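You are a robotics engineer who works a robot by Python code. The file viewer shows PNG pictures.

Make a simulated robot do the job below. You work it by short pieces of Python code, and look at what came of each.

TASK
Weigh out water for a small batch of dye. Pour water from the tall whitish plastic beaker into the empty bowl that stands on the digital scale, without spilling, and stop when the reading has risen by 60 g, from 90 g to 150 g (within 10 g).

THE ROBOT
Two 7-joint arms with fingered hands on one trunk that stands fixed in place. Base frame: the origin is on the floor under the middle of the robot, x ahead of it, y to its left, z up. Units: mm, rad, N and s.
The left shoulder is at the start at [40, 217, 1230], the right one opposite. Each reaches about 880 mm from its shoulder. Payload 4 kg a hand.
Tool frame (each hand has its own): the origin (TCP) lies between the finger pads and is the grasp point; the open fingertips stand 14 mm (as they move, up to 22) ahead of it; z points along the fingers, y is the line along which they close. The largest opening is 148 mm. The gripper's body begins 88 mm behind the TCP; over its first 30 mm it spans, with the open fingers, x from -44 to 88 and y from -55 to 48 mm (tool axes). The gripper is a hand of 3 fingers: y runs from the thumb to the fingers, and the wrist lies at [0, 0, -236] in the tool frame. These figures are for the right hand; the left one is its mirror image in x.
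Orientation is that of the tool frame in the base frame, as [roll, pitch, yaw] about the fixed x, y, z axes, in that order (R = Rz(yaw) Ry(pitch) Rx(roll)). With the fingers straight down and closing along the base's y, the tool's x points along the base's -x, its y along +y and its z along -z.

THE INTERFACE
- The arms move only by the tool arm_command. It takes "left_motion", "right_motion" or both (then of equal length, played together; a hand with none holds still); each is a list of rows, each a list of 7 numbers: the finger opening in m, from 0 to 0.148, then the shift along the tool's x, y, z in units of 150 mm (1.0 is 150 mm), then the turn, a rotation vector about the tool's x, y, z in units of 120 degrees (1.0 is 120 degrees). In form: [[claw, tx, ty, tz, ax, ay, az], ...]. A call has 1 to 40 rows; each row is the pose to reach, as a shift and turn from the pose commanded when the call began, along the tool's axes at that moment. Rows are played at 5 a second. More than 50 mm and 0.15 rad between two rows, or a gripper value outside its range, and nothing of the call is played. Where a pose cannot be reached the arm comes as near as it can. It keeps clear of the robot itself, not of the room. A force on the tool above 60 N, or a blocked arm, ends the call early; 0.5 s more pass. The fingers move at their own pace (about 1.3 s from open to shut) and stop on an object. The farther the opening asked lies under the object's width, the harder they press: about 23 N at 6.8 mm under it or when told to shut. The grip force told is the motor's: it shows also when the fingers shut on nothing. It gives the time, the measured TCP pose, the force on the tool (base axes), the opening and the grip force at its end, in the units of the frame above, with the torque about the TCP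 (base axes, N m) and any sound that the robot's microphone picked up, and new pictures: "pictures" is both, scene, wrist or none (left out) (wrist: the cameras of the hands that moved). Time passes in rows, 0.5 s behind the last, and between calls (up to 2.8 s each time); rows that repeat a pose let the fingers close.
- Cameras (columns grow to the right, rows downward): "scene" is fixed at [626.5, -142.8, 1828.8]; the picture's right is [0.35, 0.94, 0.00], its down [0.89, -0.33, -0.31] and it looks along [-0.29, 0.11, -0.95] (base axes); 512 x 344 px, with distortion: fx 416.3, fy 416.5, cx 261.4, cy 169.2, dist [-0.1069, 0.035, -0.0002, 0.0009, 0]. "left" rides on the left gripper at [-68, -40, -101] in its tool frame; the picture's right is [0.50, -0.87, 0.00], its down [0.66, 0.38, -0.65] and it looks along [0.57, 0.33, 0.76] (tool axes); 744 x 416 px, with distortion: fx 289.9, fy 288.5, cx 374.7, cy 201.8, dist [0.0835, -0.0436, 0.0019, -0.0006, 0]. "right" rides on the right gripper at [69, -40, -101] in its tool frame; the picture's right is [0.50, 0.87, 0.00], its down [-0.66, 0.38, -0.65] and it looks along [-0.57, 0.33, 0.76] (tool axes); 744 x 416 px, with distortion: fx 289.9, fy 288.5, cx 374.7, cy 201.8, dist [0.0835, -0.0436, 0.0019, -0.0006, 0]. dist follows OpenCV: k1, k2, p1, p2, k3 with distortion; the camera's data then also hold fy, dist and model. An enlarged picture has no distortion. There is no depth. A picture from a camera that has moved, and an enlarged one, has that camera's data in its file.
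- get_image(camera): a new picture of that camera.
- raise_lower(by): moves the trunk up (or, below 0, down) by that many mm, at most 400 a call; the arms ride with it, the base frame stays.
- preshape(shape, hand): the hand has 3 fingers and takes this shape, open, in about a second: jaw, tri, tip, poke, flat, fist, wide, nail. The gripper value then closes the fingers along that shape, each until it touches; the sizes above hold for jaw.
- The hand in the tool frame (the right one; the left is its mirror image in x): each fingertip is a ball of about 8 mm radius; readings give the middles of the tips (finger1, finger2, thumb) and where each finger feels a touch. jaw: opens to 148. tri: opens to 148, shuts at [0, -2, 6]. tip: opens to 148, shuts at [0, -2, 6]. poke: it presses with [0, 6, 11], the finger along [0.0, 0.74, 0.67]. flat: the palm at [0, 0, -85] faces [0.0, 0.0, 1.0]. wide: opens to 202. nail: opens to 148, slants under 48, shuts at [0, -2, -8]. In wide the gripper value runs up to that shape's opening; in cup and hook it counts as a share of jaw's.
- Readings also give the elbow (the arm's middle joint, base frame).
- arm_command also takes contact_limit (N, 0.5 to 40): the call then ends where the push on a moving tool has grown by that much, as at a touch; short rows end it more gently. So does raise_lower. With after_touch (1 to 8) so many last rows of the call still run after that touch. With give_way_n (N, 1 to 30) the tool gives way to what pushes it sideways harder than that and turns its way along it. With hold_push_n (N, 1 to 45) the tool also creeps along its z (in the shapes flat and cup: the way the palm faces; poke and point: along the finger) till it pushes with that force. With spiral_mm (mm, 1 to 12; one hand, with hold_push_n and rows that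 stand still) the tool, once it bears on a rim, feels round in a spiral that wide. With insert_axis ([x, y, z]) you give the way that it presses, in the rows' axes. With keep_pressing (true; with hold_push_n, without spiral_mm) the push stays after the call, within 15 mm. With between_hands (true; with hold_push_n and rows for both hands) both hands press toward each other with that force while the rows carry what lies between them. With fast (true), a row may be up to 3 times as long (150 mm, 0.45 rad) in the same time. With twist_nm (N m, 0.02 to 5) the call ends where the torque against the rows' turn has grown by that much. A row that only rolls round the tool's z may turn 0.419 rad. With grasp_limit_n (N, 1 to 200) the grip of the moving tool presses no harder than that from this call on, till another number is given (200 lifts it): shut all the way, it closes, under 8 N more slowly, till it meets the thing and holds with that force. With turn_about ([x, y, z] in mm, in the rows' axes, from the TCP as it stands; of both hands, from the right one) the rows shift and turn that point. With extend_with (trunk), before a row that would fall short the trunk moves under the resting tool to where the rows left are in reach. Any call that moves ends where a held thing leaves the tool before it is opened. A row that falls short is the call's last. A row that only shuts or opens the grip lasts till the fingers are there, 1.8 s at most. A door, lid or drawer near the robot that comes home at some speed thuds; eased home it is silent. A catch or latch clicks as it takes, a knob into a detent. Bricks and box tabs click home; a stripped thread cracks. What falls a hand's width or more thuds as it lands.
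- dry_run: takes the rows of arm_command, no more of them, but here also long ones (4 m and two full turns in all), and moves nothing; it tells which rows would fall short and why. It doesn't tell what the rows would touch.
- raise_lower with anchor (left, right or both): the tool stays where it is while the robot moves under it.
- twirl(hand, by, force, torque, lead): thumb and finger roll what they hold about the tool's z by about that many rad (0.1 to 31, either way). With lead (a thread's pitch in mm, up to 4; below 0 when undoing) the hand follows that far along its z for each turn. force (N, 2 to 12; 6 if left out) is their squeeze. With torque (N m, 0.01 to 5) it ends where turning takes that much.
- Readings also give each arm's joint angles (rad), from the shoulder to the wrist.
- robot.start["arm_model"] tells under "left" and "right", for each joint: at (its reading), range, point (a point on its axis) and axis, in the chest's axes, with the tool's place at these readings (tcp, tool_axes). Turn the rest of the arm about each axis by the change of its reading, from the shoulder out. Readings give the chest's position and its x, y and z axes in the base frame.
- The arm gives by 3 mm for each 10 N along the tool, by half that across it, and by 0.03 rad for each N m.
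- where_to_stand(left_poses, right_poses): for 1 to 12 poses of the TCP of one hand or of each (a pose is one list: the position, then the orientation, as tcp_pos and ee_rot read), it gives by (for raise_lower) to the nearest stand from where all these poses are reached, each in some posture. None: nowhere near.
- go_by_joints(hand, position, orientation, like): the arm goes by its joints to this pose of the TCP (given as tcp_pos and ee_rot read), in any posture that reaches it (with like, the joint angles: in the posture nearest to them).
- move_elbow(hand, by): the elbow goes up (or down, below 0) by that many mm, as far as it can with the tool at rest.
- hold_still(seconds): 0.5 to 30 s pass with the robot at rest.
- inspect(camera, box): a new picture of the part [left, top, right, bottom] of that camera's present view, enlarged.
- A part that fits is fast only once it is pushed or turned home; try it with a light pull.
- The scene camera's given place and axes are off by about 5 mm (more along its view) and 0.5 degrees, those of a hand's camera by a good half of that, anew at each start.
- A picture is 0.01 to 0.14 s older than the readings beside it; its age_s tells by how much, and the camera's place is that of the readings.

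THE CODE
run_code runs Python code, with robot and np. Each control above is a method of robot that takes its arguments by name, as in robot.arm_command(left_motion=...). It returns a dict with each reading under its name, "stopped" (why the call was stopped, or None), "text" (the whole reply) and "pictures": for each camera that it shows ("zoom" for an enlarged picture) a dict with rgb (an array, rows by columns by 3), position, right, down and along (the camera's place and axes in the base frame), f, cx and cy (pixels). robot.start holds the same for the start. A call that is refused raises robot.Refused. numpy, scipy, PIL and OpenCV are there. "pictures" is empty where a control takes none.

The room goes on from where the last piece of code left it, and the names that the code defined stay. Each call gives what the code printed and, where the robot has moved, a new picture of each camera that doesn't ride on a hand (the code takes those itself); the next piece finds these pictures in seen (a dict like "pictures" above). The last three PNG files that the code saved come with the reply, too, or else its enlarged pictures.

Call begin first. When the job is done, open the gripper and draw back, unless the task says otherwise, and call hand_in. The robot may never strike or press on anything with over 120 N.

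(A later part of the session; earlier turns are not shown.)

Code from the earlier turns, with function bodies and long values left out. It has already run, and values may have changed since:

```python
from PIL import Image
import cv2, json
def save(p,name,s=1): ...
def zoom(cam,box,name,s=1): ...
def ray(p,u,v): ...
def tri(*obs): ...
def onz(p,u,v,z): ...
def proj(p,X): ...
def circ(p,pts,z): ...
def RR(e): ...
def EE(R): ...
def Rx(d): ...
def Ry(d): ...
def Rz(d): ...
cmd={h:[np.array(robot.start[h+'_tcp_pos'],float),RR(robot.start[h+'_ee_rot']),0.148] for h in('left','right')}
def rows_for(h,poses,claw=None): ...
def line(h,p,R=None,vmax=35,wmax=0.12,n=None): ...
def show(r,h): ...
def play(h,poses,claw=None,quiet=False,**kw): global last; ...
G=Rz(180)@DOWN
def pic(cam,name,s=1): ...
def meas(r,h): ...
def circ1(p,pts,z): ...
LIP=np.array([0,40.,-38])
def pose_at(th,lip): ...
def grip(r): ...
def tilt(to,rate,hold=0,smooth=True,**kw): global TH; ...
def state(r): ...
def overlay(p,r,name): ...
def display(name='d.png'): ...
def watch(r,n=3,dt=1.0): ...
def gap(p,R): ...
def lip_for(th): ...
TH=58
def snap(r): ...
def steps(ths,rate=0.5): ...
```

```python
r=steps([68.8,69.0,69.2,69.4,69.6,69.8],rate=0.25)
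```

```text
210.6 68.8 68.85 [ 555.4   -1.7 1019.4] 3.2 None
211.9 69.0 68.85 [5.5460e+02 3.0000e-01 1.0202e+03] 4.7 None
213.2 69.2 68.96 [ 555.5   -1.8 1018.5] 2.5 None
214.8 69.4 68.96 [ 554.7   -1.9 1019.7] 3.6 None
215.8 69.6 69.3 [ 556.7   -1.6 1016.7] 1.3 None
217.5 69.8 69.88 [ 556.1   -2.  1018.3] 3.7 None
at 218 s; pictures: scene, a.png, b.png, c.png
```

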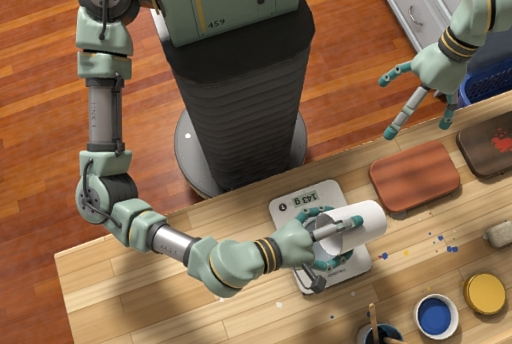

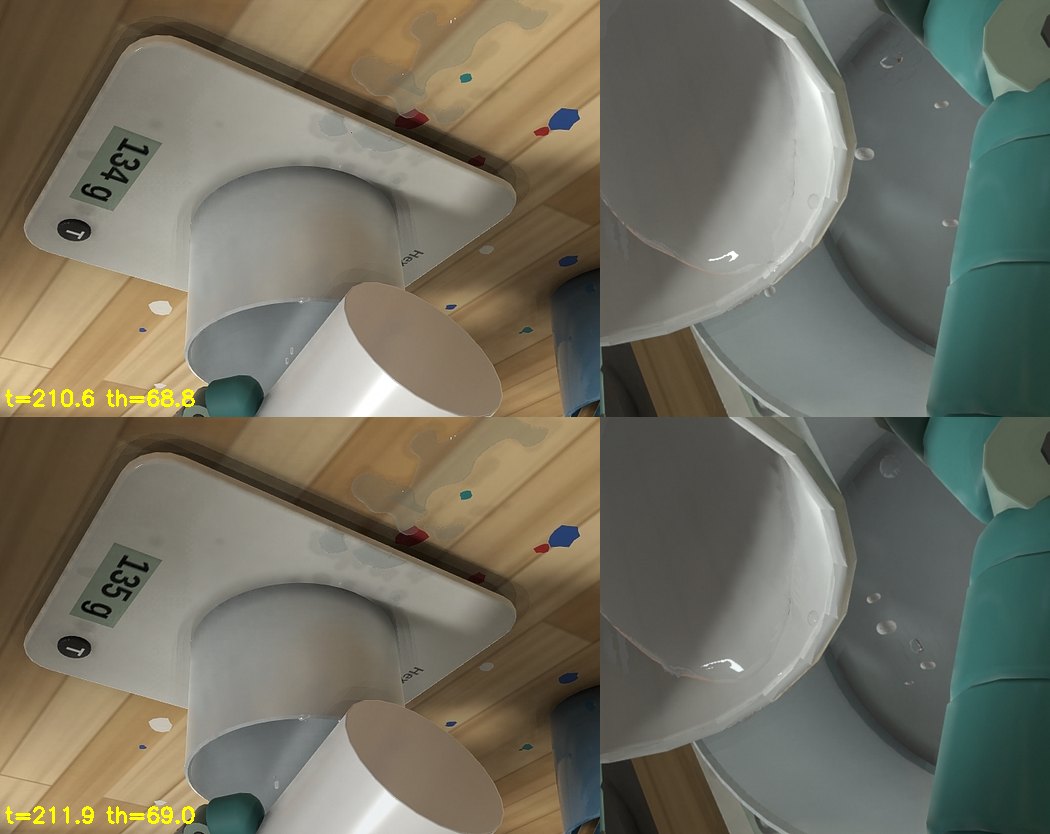

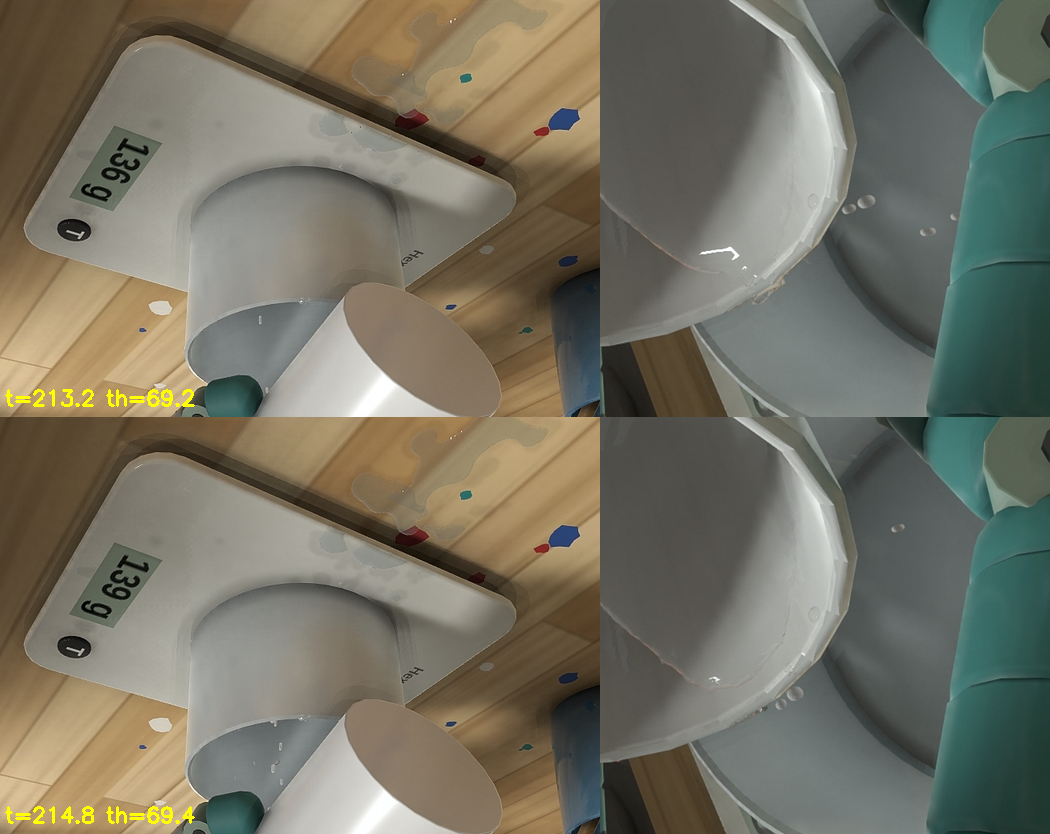

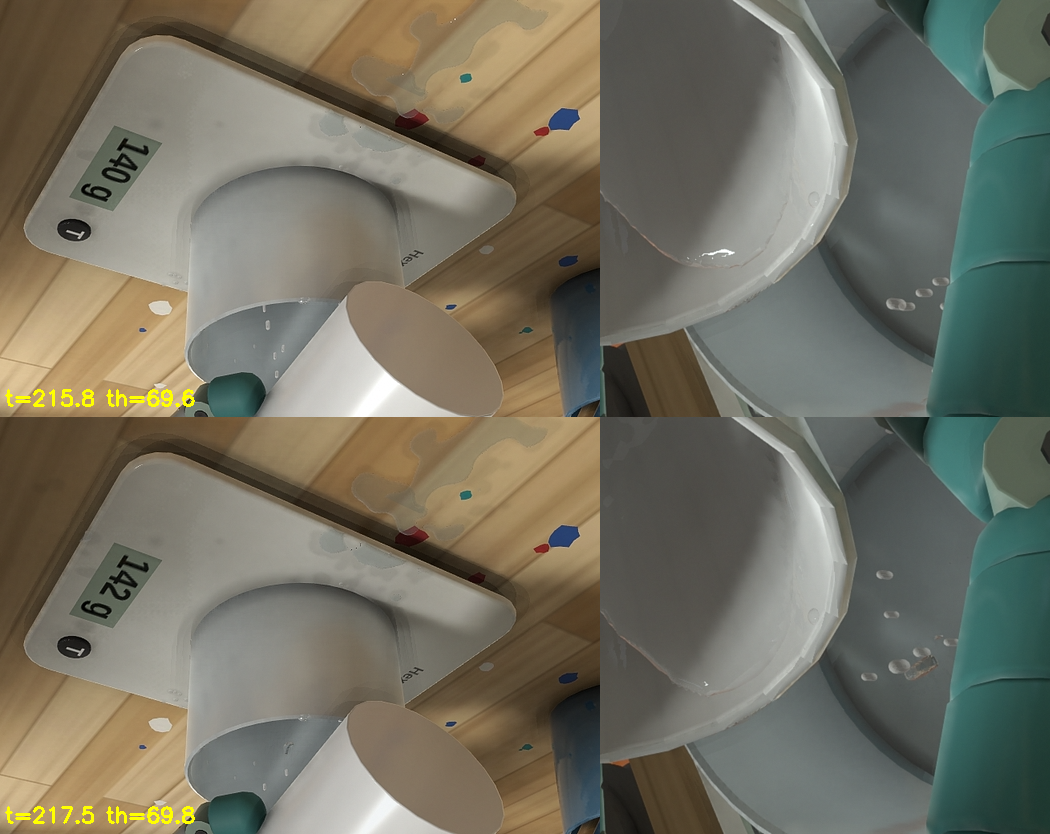

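```python
ps=[]
for ly in (-1,0,1.5,3,4):
    LY=ly; GAP=3.5; ps.append(pose_at(69.8,lip_for(69.8)))
r=play('right',ps,quiet=True)
Image.fromarray(snap(r)).save('a.png')
```

```text
at 222 s; pictures: scene, a.png
```

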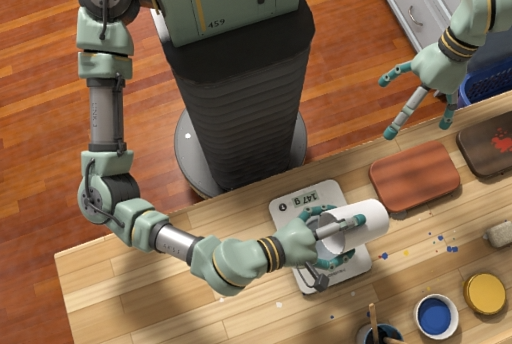

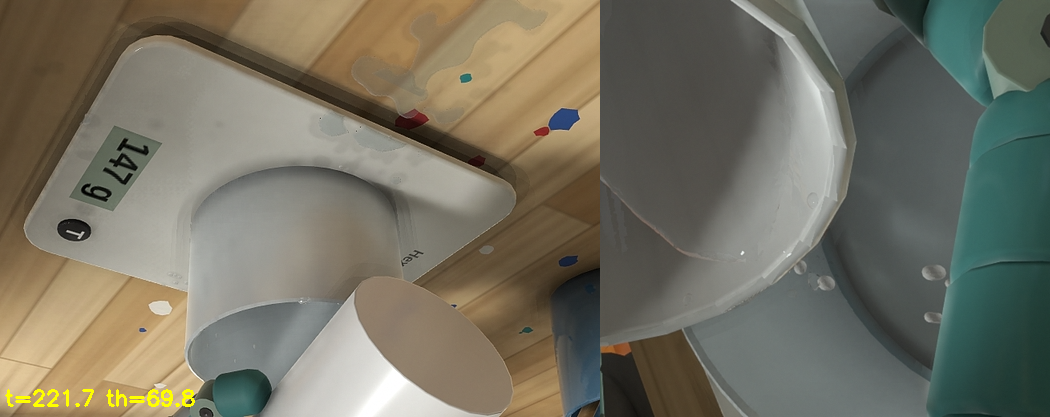

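```python
ps=[]
for th,g in [(69.3,4.5),(68,6),(66.3,7.5),(64.5,9),(63,10),(62,10),(61.5,10),(61.5,10)]:
    GAP=g; ps.append(pose_at(th,lip_for(th)))
r=play('right',ps,quiet=True); TH=61.5; state(r)
r=watch(r,3,dt=3)
Image.fromarray(snap(r)).save('a.png')
```

```text
TH 61.5 tilt 61.46 lip [ 554.4    4.7 1037.7] elbow [361.2, -345.4, 1104.2]
224.4 74.9 15.7 [[39.2, 19.5, 4.8], [-37.9, 19.4, 5.7], [0.3, -48.2, 5.5]] [[34.9, 17.6, 6.1], [-35.1, 15.8, 5.4], [-0.5, -43.5, 5.4]] None None
at 231 s; pictures: scene, d.png, a.png
```

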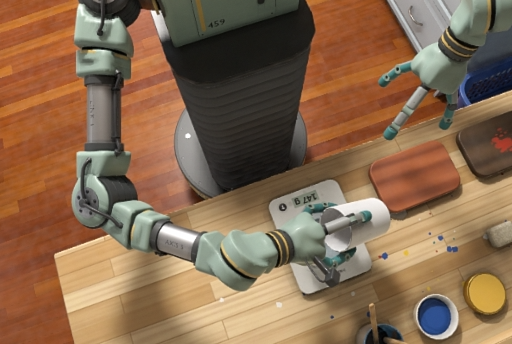

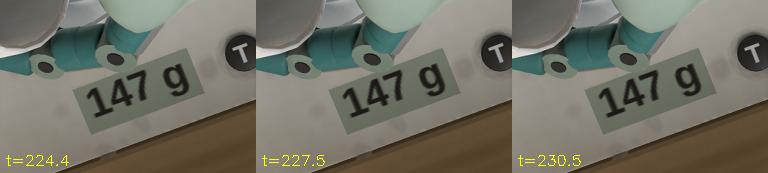

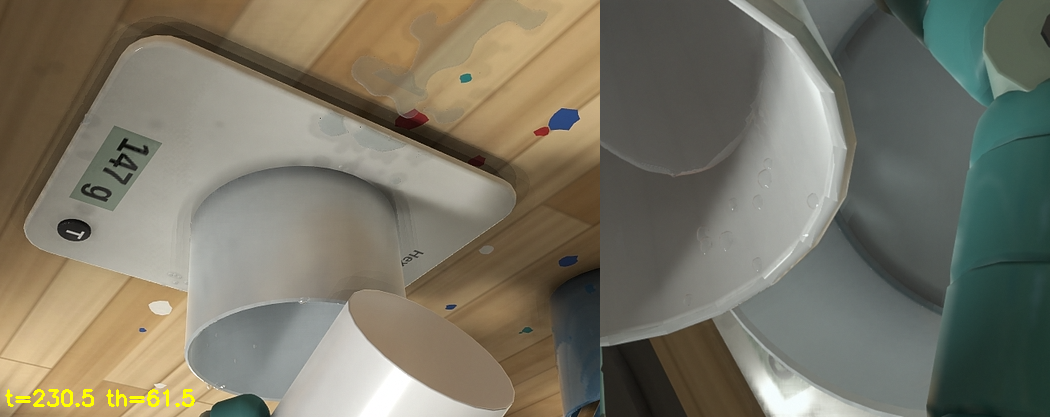

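```python
def lip_up(th):
    t=np.radians(th); return np.array([556,np.interp(th,[0,61.5],[-8,4]),988.5+107*np.cos(t)-5*np.sin(t)+np.interp(th,[0,50,61.5],[18,15,8])])
tp=pose_at(61.5,lip_up(61.5))
n=36; ts=np.arange(1,n+1)/n; ths=61.5*(1-(3*ts**2-2*ts**3))
ps=line('right',tp[0],tp[1],n=4)+[pose_at(t,lip_up(t)) for t in ths]
t=robot.dry_run(right_motion=rows_for('right',ps))['text']; print(t)
if t.startswith('every'):
    r=play('right',ps,quiet=True); TH=0; state(r)
    r=robot.hold_still(seconds=10); grip(r)
Zl=zoom('left',[290,70,520,300],'b.png',2)
R11=pic('right','a.png')
```

```text
every row is in reach
right fingertips at the last pose, as now bent (base frame): [[594.0, 13.0, 1070.0], [517.0, 14.0, 1070.0], [555.0, 81.0, 1070.0]]
TH 0 tilt 0.19 lip [ 556.    -6.1 1114.3] elbow [395.4, -197.9, 1312.3]
238.9 75.0 15.7 [[39.2, 19.5, 4.8], [-38.8, 19.1, 6.0], [0.3, -48.2, 5.5]] [[34.9, 17.3, 5.8], [-35.4, 15.6, 4.5], [-0.5, -43.7, 5.2]] None None
248.9 74.9 15.7 [[39.2, 19.5, 4.8], [-37.5, 19.0, 6.2], [0.3, -48.2, 5.5]] [[34.8, 17.8, 6.0], [-35.2, 16.5, 5.7], [0.2, -43.3, 5.5]] [0.09, 0.01, -1.4] None
b.png (417, 744, 3) {'position': array([ 342.4,  339.1, 1170.8]), 'right': array([0.865 , 0.5019, 0.002 ]), 'down': array([ 0.2131, -0.3706,  0.904 ]), 'along': array([ 0.4544, -0.7815, -0.4276]), 'f': 529.5, 'cx': 318.2, 'cy': 238.7, 'age_s': 0.13}
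at 249 s; pictures: scene, b.png, a.png
```

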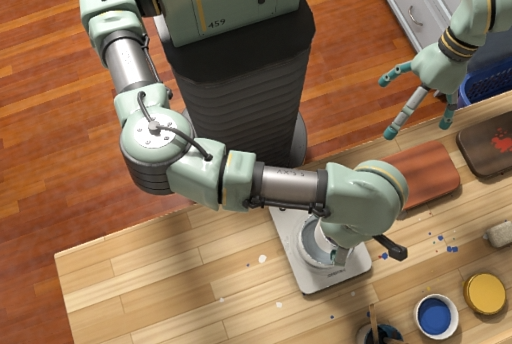

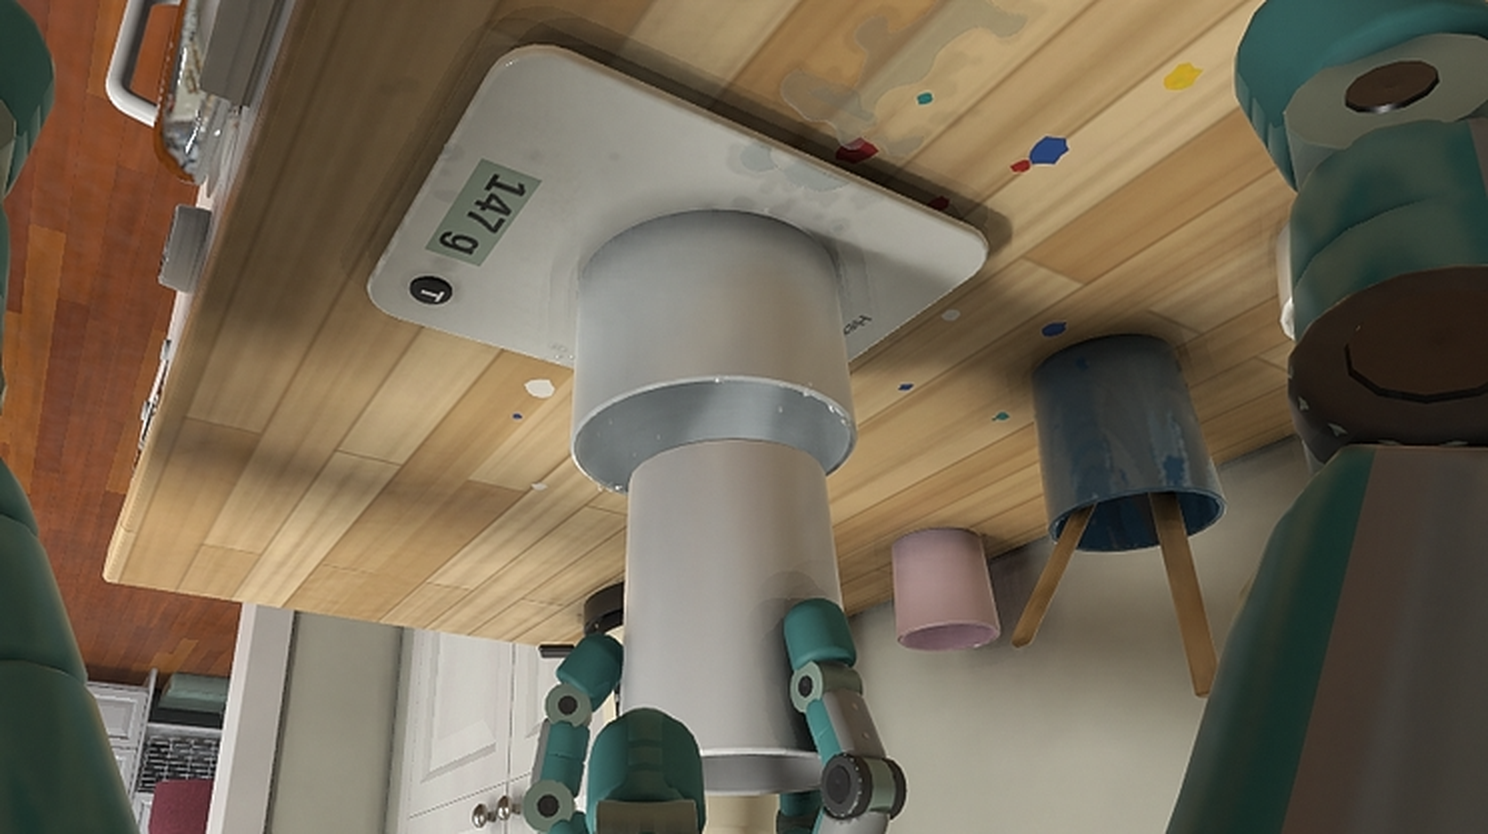

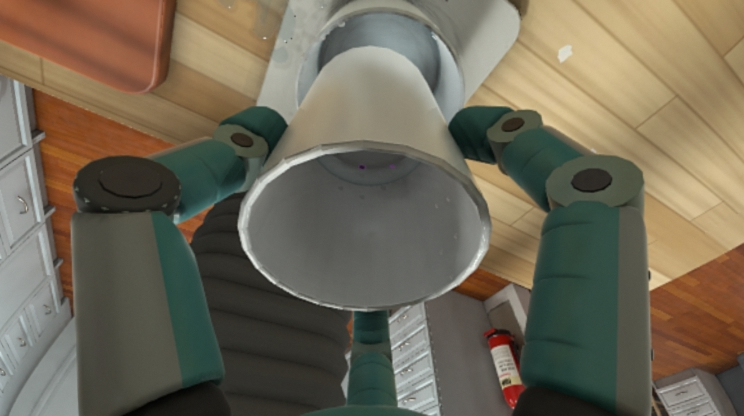

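```python
p=cmd['right'][0]
r=play('right',line('right',(p[0],p[1],1088),G,vmax=6),quiet=True)
r=play('right',line('right',(499.5,-246,1088),G,vmax=18),quiet=True)
r=play('right',line('right',(499.5,-246,974),G,vmax=14))
r=play('right',[(np.array([499.5,-246,z]),G) for z in np.arange(973,961.9,-1)],contact_limit=2.5); show(r,'right')
r=robot.hold_still(seconds=1.5); grip(r)
Z5=zoom('left',[260,180,350,320],'b.png',1.5)
```

```text
t 258.8 stopped None {'tcp_pos': [498.3, -244.5, 976.2], 'ee_rot': [3.141, -0.002, 0.002], 'force': [-0.9, 0.3, -1.1], 'wrist_torque': [0.01, -0.01, -0.01], 'gripper_width': 74.9, 'finger_force': 16.2, 'shape': 'jaw', 'fingertips': [[39.2, 19.5, 4.8], [-37.5, 19.0, 6.2], [0.3, -48.2, 5.5]], 'touch': [[35.4, 16.9, 5.7], [-35.4, 16.9, 5.0], [-0.2, -43.0, 5.1]], 'joint angles': [1.702, 0.799, -1.798, 1.796, -2.035, 1.702, -1.107], 'elbow': [316.4, -456.4, 1254.9]}
t: 262.0
left_tcp_pos: [400.5, 239.6, 1110.2]
left_ee_rot: [2.925, -0.359, -0.482]
left_force: [0.3, 0.1, -0.2]
left_wrist_torque: [-0.02, 0.03, 0.03]
left_gripper_width: 147.9
left_finger_force: 0.1
left_shape: jaw
left_fingertips: [[-71.5, 41.4, 5.9], [71.4, 39.7, 5.9], [-0.7, -82.1, 6.6]]
left_joint angles: [1.286, 1.107, -0.805, 2.255, -2.042, 1.991, 1.536]
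left_elbow: [223.7, 535.8, 1195.5]
right_tcp_pos: [497.4, -245.8, 965.1]
right_ee_rot: [3.141, 0.0, 0.0]
right_force: [-0.1, 0.1, -0.4]
right_wrist_torque: [0.03, 0.04, -0.02]
right_gripper_width: 74.9
right_finger_force: 15.7
right_shape: jaw
right_fingertips: [[39.2, 19.5, 4.8], [-37.5, 19.0, 6.2], [0.3, -48.2, 5.5]]
right_touch: [[34.9, 17.4, 5.0], [-35.6, 16.4, 5.9], [0.3, -43.5, 4.5]]
right_joint angles: [1.679, 0.798, -1.801, 1.789, -2.044, 1.682, -1.101]
right_elbow: [316.3, -460.6, 1246.3]
right joints allow a turn about the tool's z of: [4.538, -1.92]
trunk travel left (down, up): [-396.0, 109.0]
chest position: [4.8, 0.2, 1225.1]
chest axes: [[1.0, 0.0, -0.0042], [0.0, 1.0, -0.0004], [0.0042, 0.0004, 1.0]]
stopped in row 12 (right hand): the force on the tool changed by as much as was asked; the commanded pose now lies on the row's line, as far along as the tool got
t 262.0 stopped stopped in row 12 (right hand): the force on the tool changed by as much as was asked; the commanded pose now lies on the row's line, as far along as the tool got {'tcp_pos': [497.4, -245.8, 965.1], 'ee_rot': [3.141, 0.0, 0.0], 'force': [-0.1, 0.1, -0.4], 'wrist_torque': [0.03, 0.04, -0.02], 'gripper_width': 74.9, 'finger_force': 15.7, 'shape': 'jaw', 'fingertips': [[39.2, 19.5, 4.8], [-37.5, 19.0, 6.2], [0.3, -48.2, 5.5]], 'touch': [[34.9, 17.4, 5.0], [-35.6, 16.4, 5.9], [0.3, -43.5, 4.5]], 'joint angles': [1.679, 0.798, -1.801, 1.789, -2.044, 1.682, -1.101], 'elbow': [316.3, -460.6, 1246.3]}
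263.5 74.9 15.7 [[39.2, 19.5, 4.8], [-37.5, 19.0, 6.2], [0.3, -48.2, 5.5]] [[35.1, 17.6, 5.8], [-34.5, 16.0, 4.4], [0.1, -42.4, 4.5]] [-0.1, 0.08, -1.19] None
b.png (417, 744, 3) {'position': array([ 342.5,  337.5, 1170.8]), 'right': array([0.8643, 0.503 , 0.0016]), 'down': array([ 0.214 , -0.3706,  0.9039]), 'along': array([ 0.4552, -0.7808, -0.4279]), 'f': 870.3, 'cx': 578.4, 'cy': 65.6, 'age_s': 0.129}
at 264 s; pictures: scene, b.png
```

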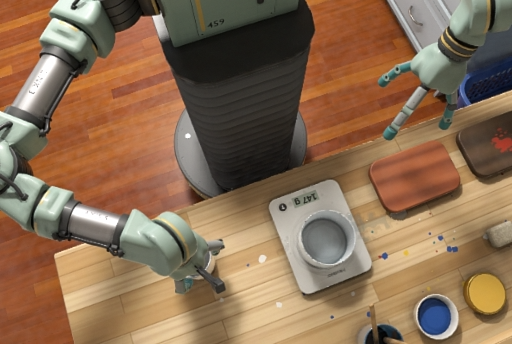

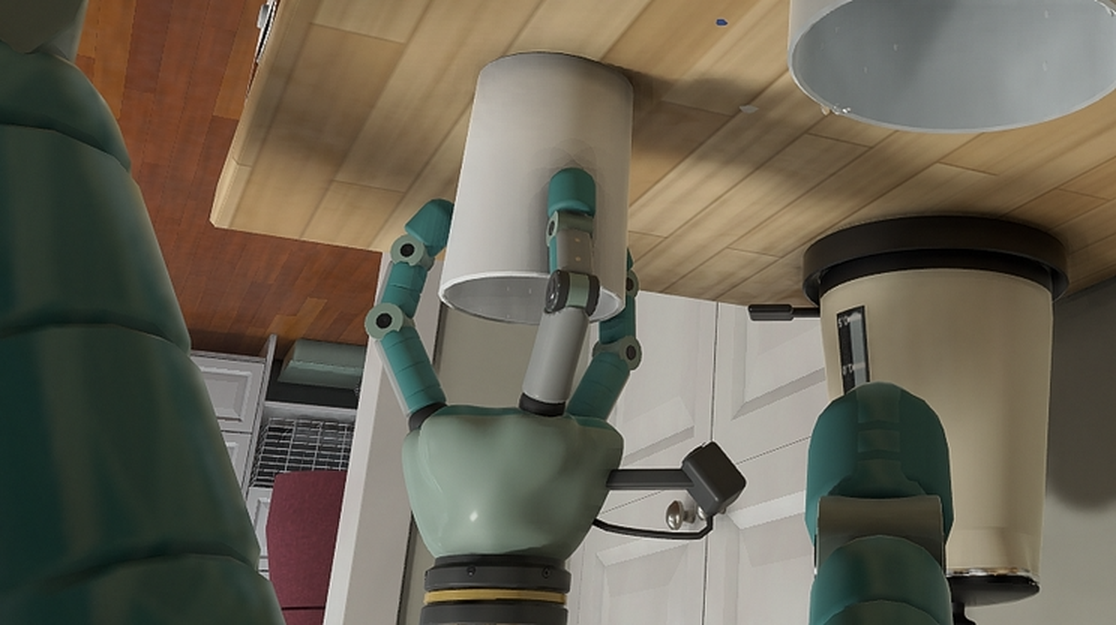

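```python
p,R,c=cmd['right']; P=(p+[0,0,-0.6],R)
r=play('right',[P]*5,quiet=True); grip(r)
cl=[0.070,0.074,0.078,0.082,0.088,0.096,0.108,0.122,0.135,0.135]
r=play('right',[P]*len(cl),claw=cl)
R12=pic('right','a.png')
```

```text
264.6 74.9 16.0 [[39.2, 19.5, 4.8], [-37.5, 19.0, 6.2], [0.3, -48.2, 5.5]] [[35.5, 16.5, 5.6], [-35.2, 15.8, 5.0], [1.1, -42.5, 4.6]] [-0.05, -0.97, 0.18] None
t 268.6 stopped None {'tcp_pos': [497.7, -245.4, 964.8], 'ee_rot': [3.141, -0.002, 0.0], 'force': [-0.4, -1.1, -0.2], 'mean force': [0.13, -0.1, 0.12], 'wrist_torque': [-0.01, -0.01, 0.03], 'gripper_width': 133.4, 'finger_force': 0.1, 'shape': 'jaw', 'fingertips': [[65.1, 37.8, 5.9], [-65.3, 38.1, 5.9], [0.6, -76.0, 6.0]], 'joint angles': [1.677, 0.796, -1.801, 1.789, -2.046, 1.681, -1.1], 'elbow': [315.3, -457.3, 1249.7]}
at 269 s; pictures: scene, a.png
```

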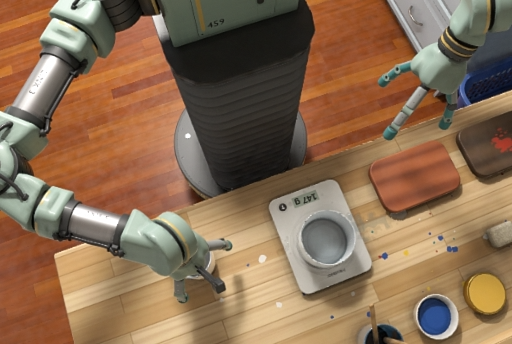

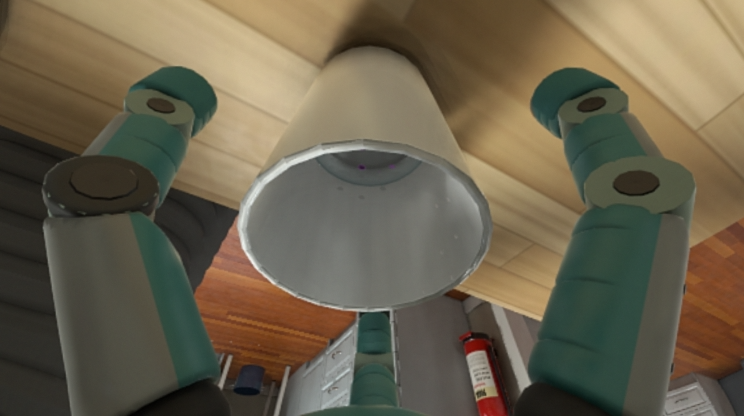

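```python
p=cmd['right'][0]
r=play('right',line('right',(p[0],p[1],1110),G,vmax=20),quiet=True)
pl=line('right',(380,-300,1190),G,vmax=25)
t=robot.dry_run(right_motion=rows_for('right',pl))['text']; print(t)
if t.startswith('every'): r=play('right',pl,claw=0.148)
r=robot.hold_still(seconds=3)
Zf=zoom('scene',[255,160,440,305],'a.png',2.5)
Zf2=zoom('scene',[140,160,400,335],'b.png',2)
```

```text
every row is in reach
right fingertips at the last pose, as now bent (base frame): [[446.0, -338.0, 1184.0], [316.0, -338.0, 1184.0], [381.0, -224.0, 1184.0]]
t 274.3 stopped None {'tcp_pos': [380.7, -301.2, 1189.2], 'ee_rot': [3.141, -0.002, 0.0], 'force': [-0.2, 0.8, -0.2], 'wrist_torque': [-0.02, -0.02, 0.02], 'gripper_width': 146.7, 'finger_force': 0.2, 'shape': 'jaw', 'fingertips': [[70.9, 40.9, 5.7], [-71.5, 41.8, 6.1], [-0.3, -82.3, 5.2]], 'joint angles': [2.267, 1.028, -1.777, 2.016, -1.866, 2.21, -1.354], 'elbow': [206.5, -513.9, 1359.3]}
a.png (346, 512, 3) {'position': array([ 626.5, -142.8, 1828.8]), 'right': array([0.3498, 0.9368, 0.    ]), 'down': array([ 0.8917, -0.3329, -0.3065]), 'along': array([-0.2871,  0.1072, -0.9519]), 'f': 964.7, 'cx': 50.5, 'cy': 21.6, 'age_s': 0.129}
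b.png (346, 512, 3) {'position': array([ 626.5, -142.8, 1828.8]), 'right': array([0.3498, 0.9368, 0.    ]), 'down': array([ 0.8917, -0.3329, -0.3065]), 'along': array([-0.2871,  0.1072, -0.9519]), 'f': 798.2, 'cx': 238.9, 'cy': 18.2, 'age_s': 0.129}
at 277 s; pictures: scene, a.png, b.png
```

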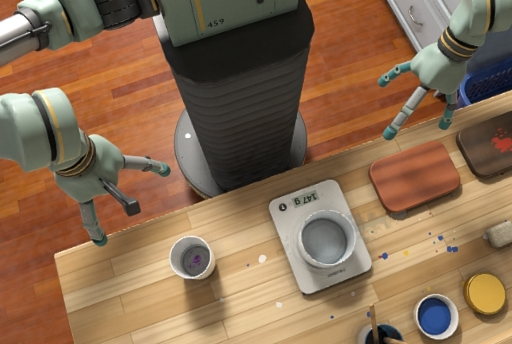

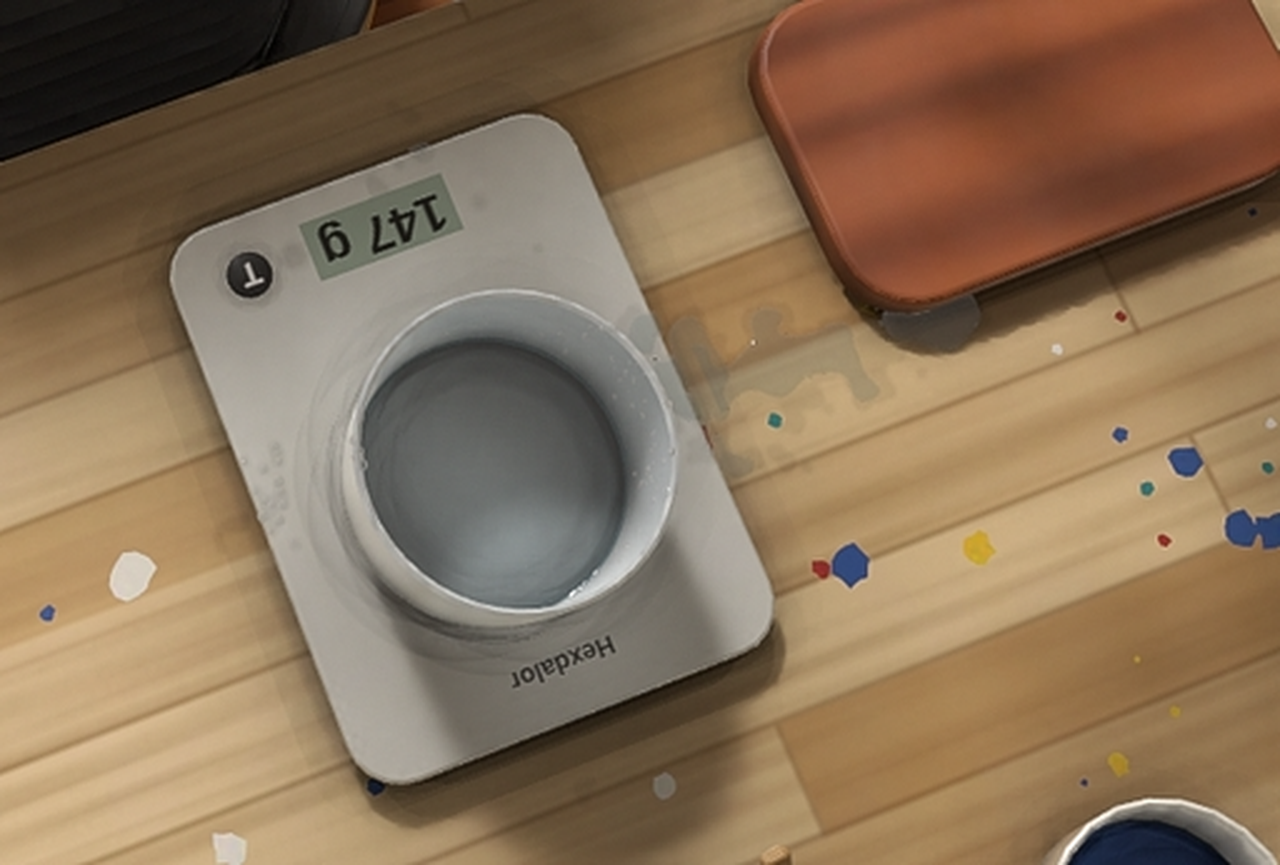

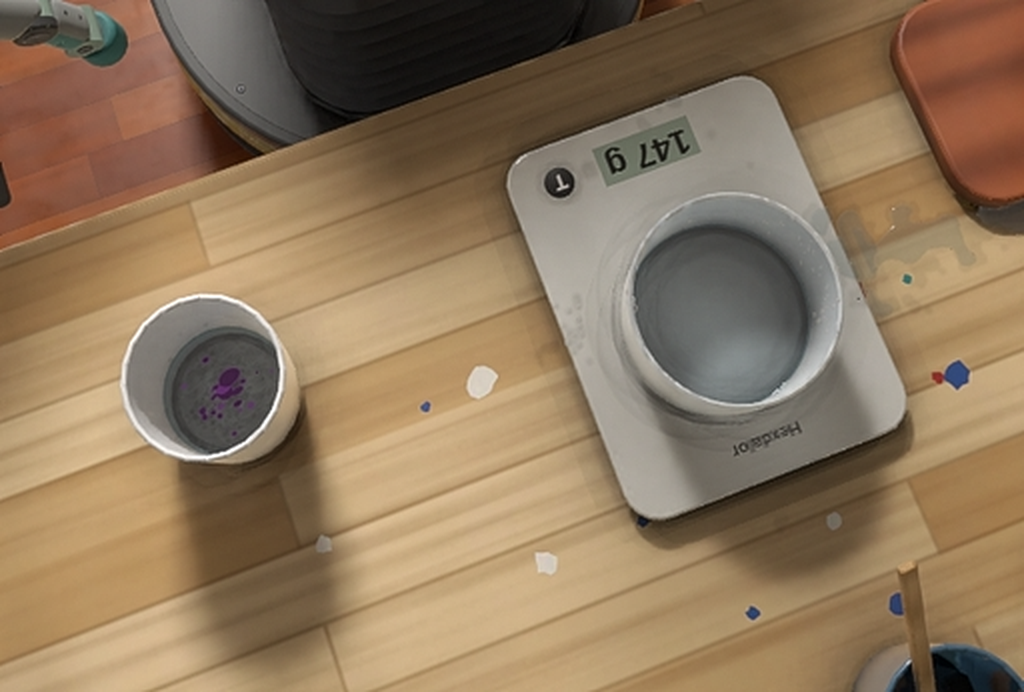

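Request:
hand_in()

```text
Handed in.
```

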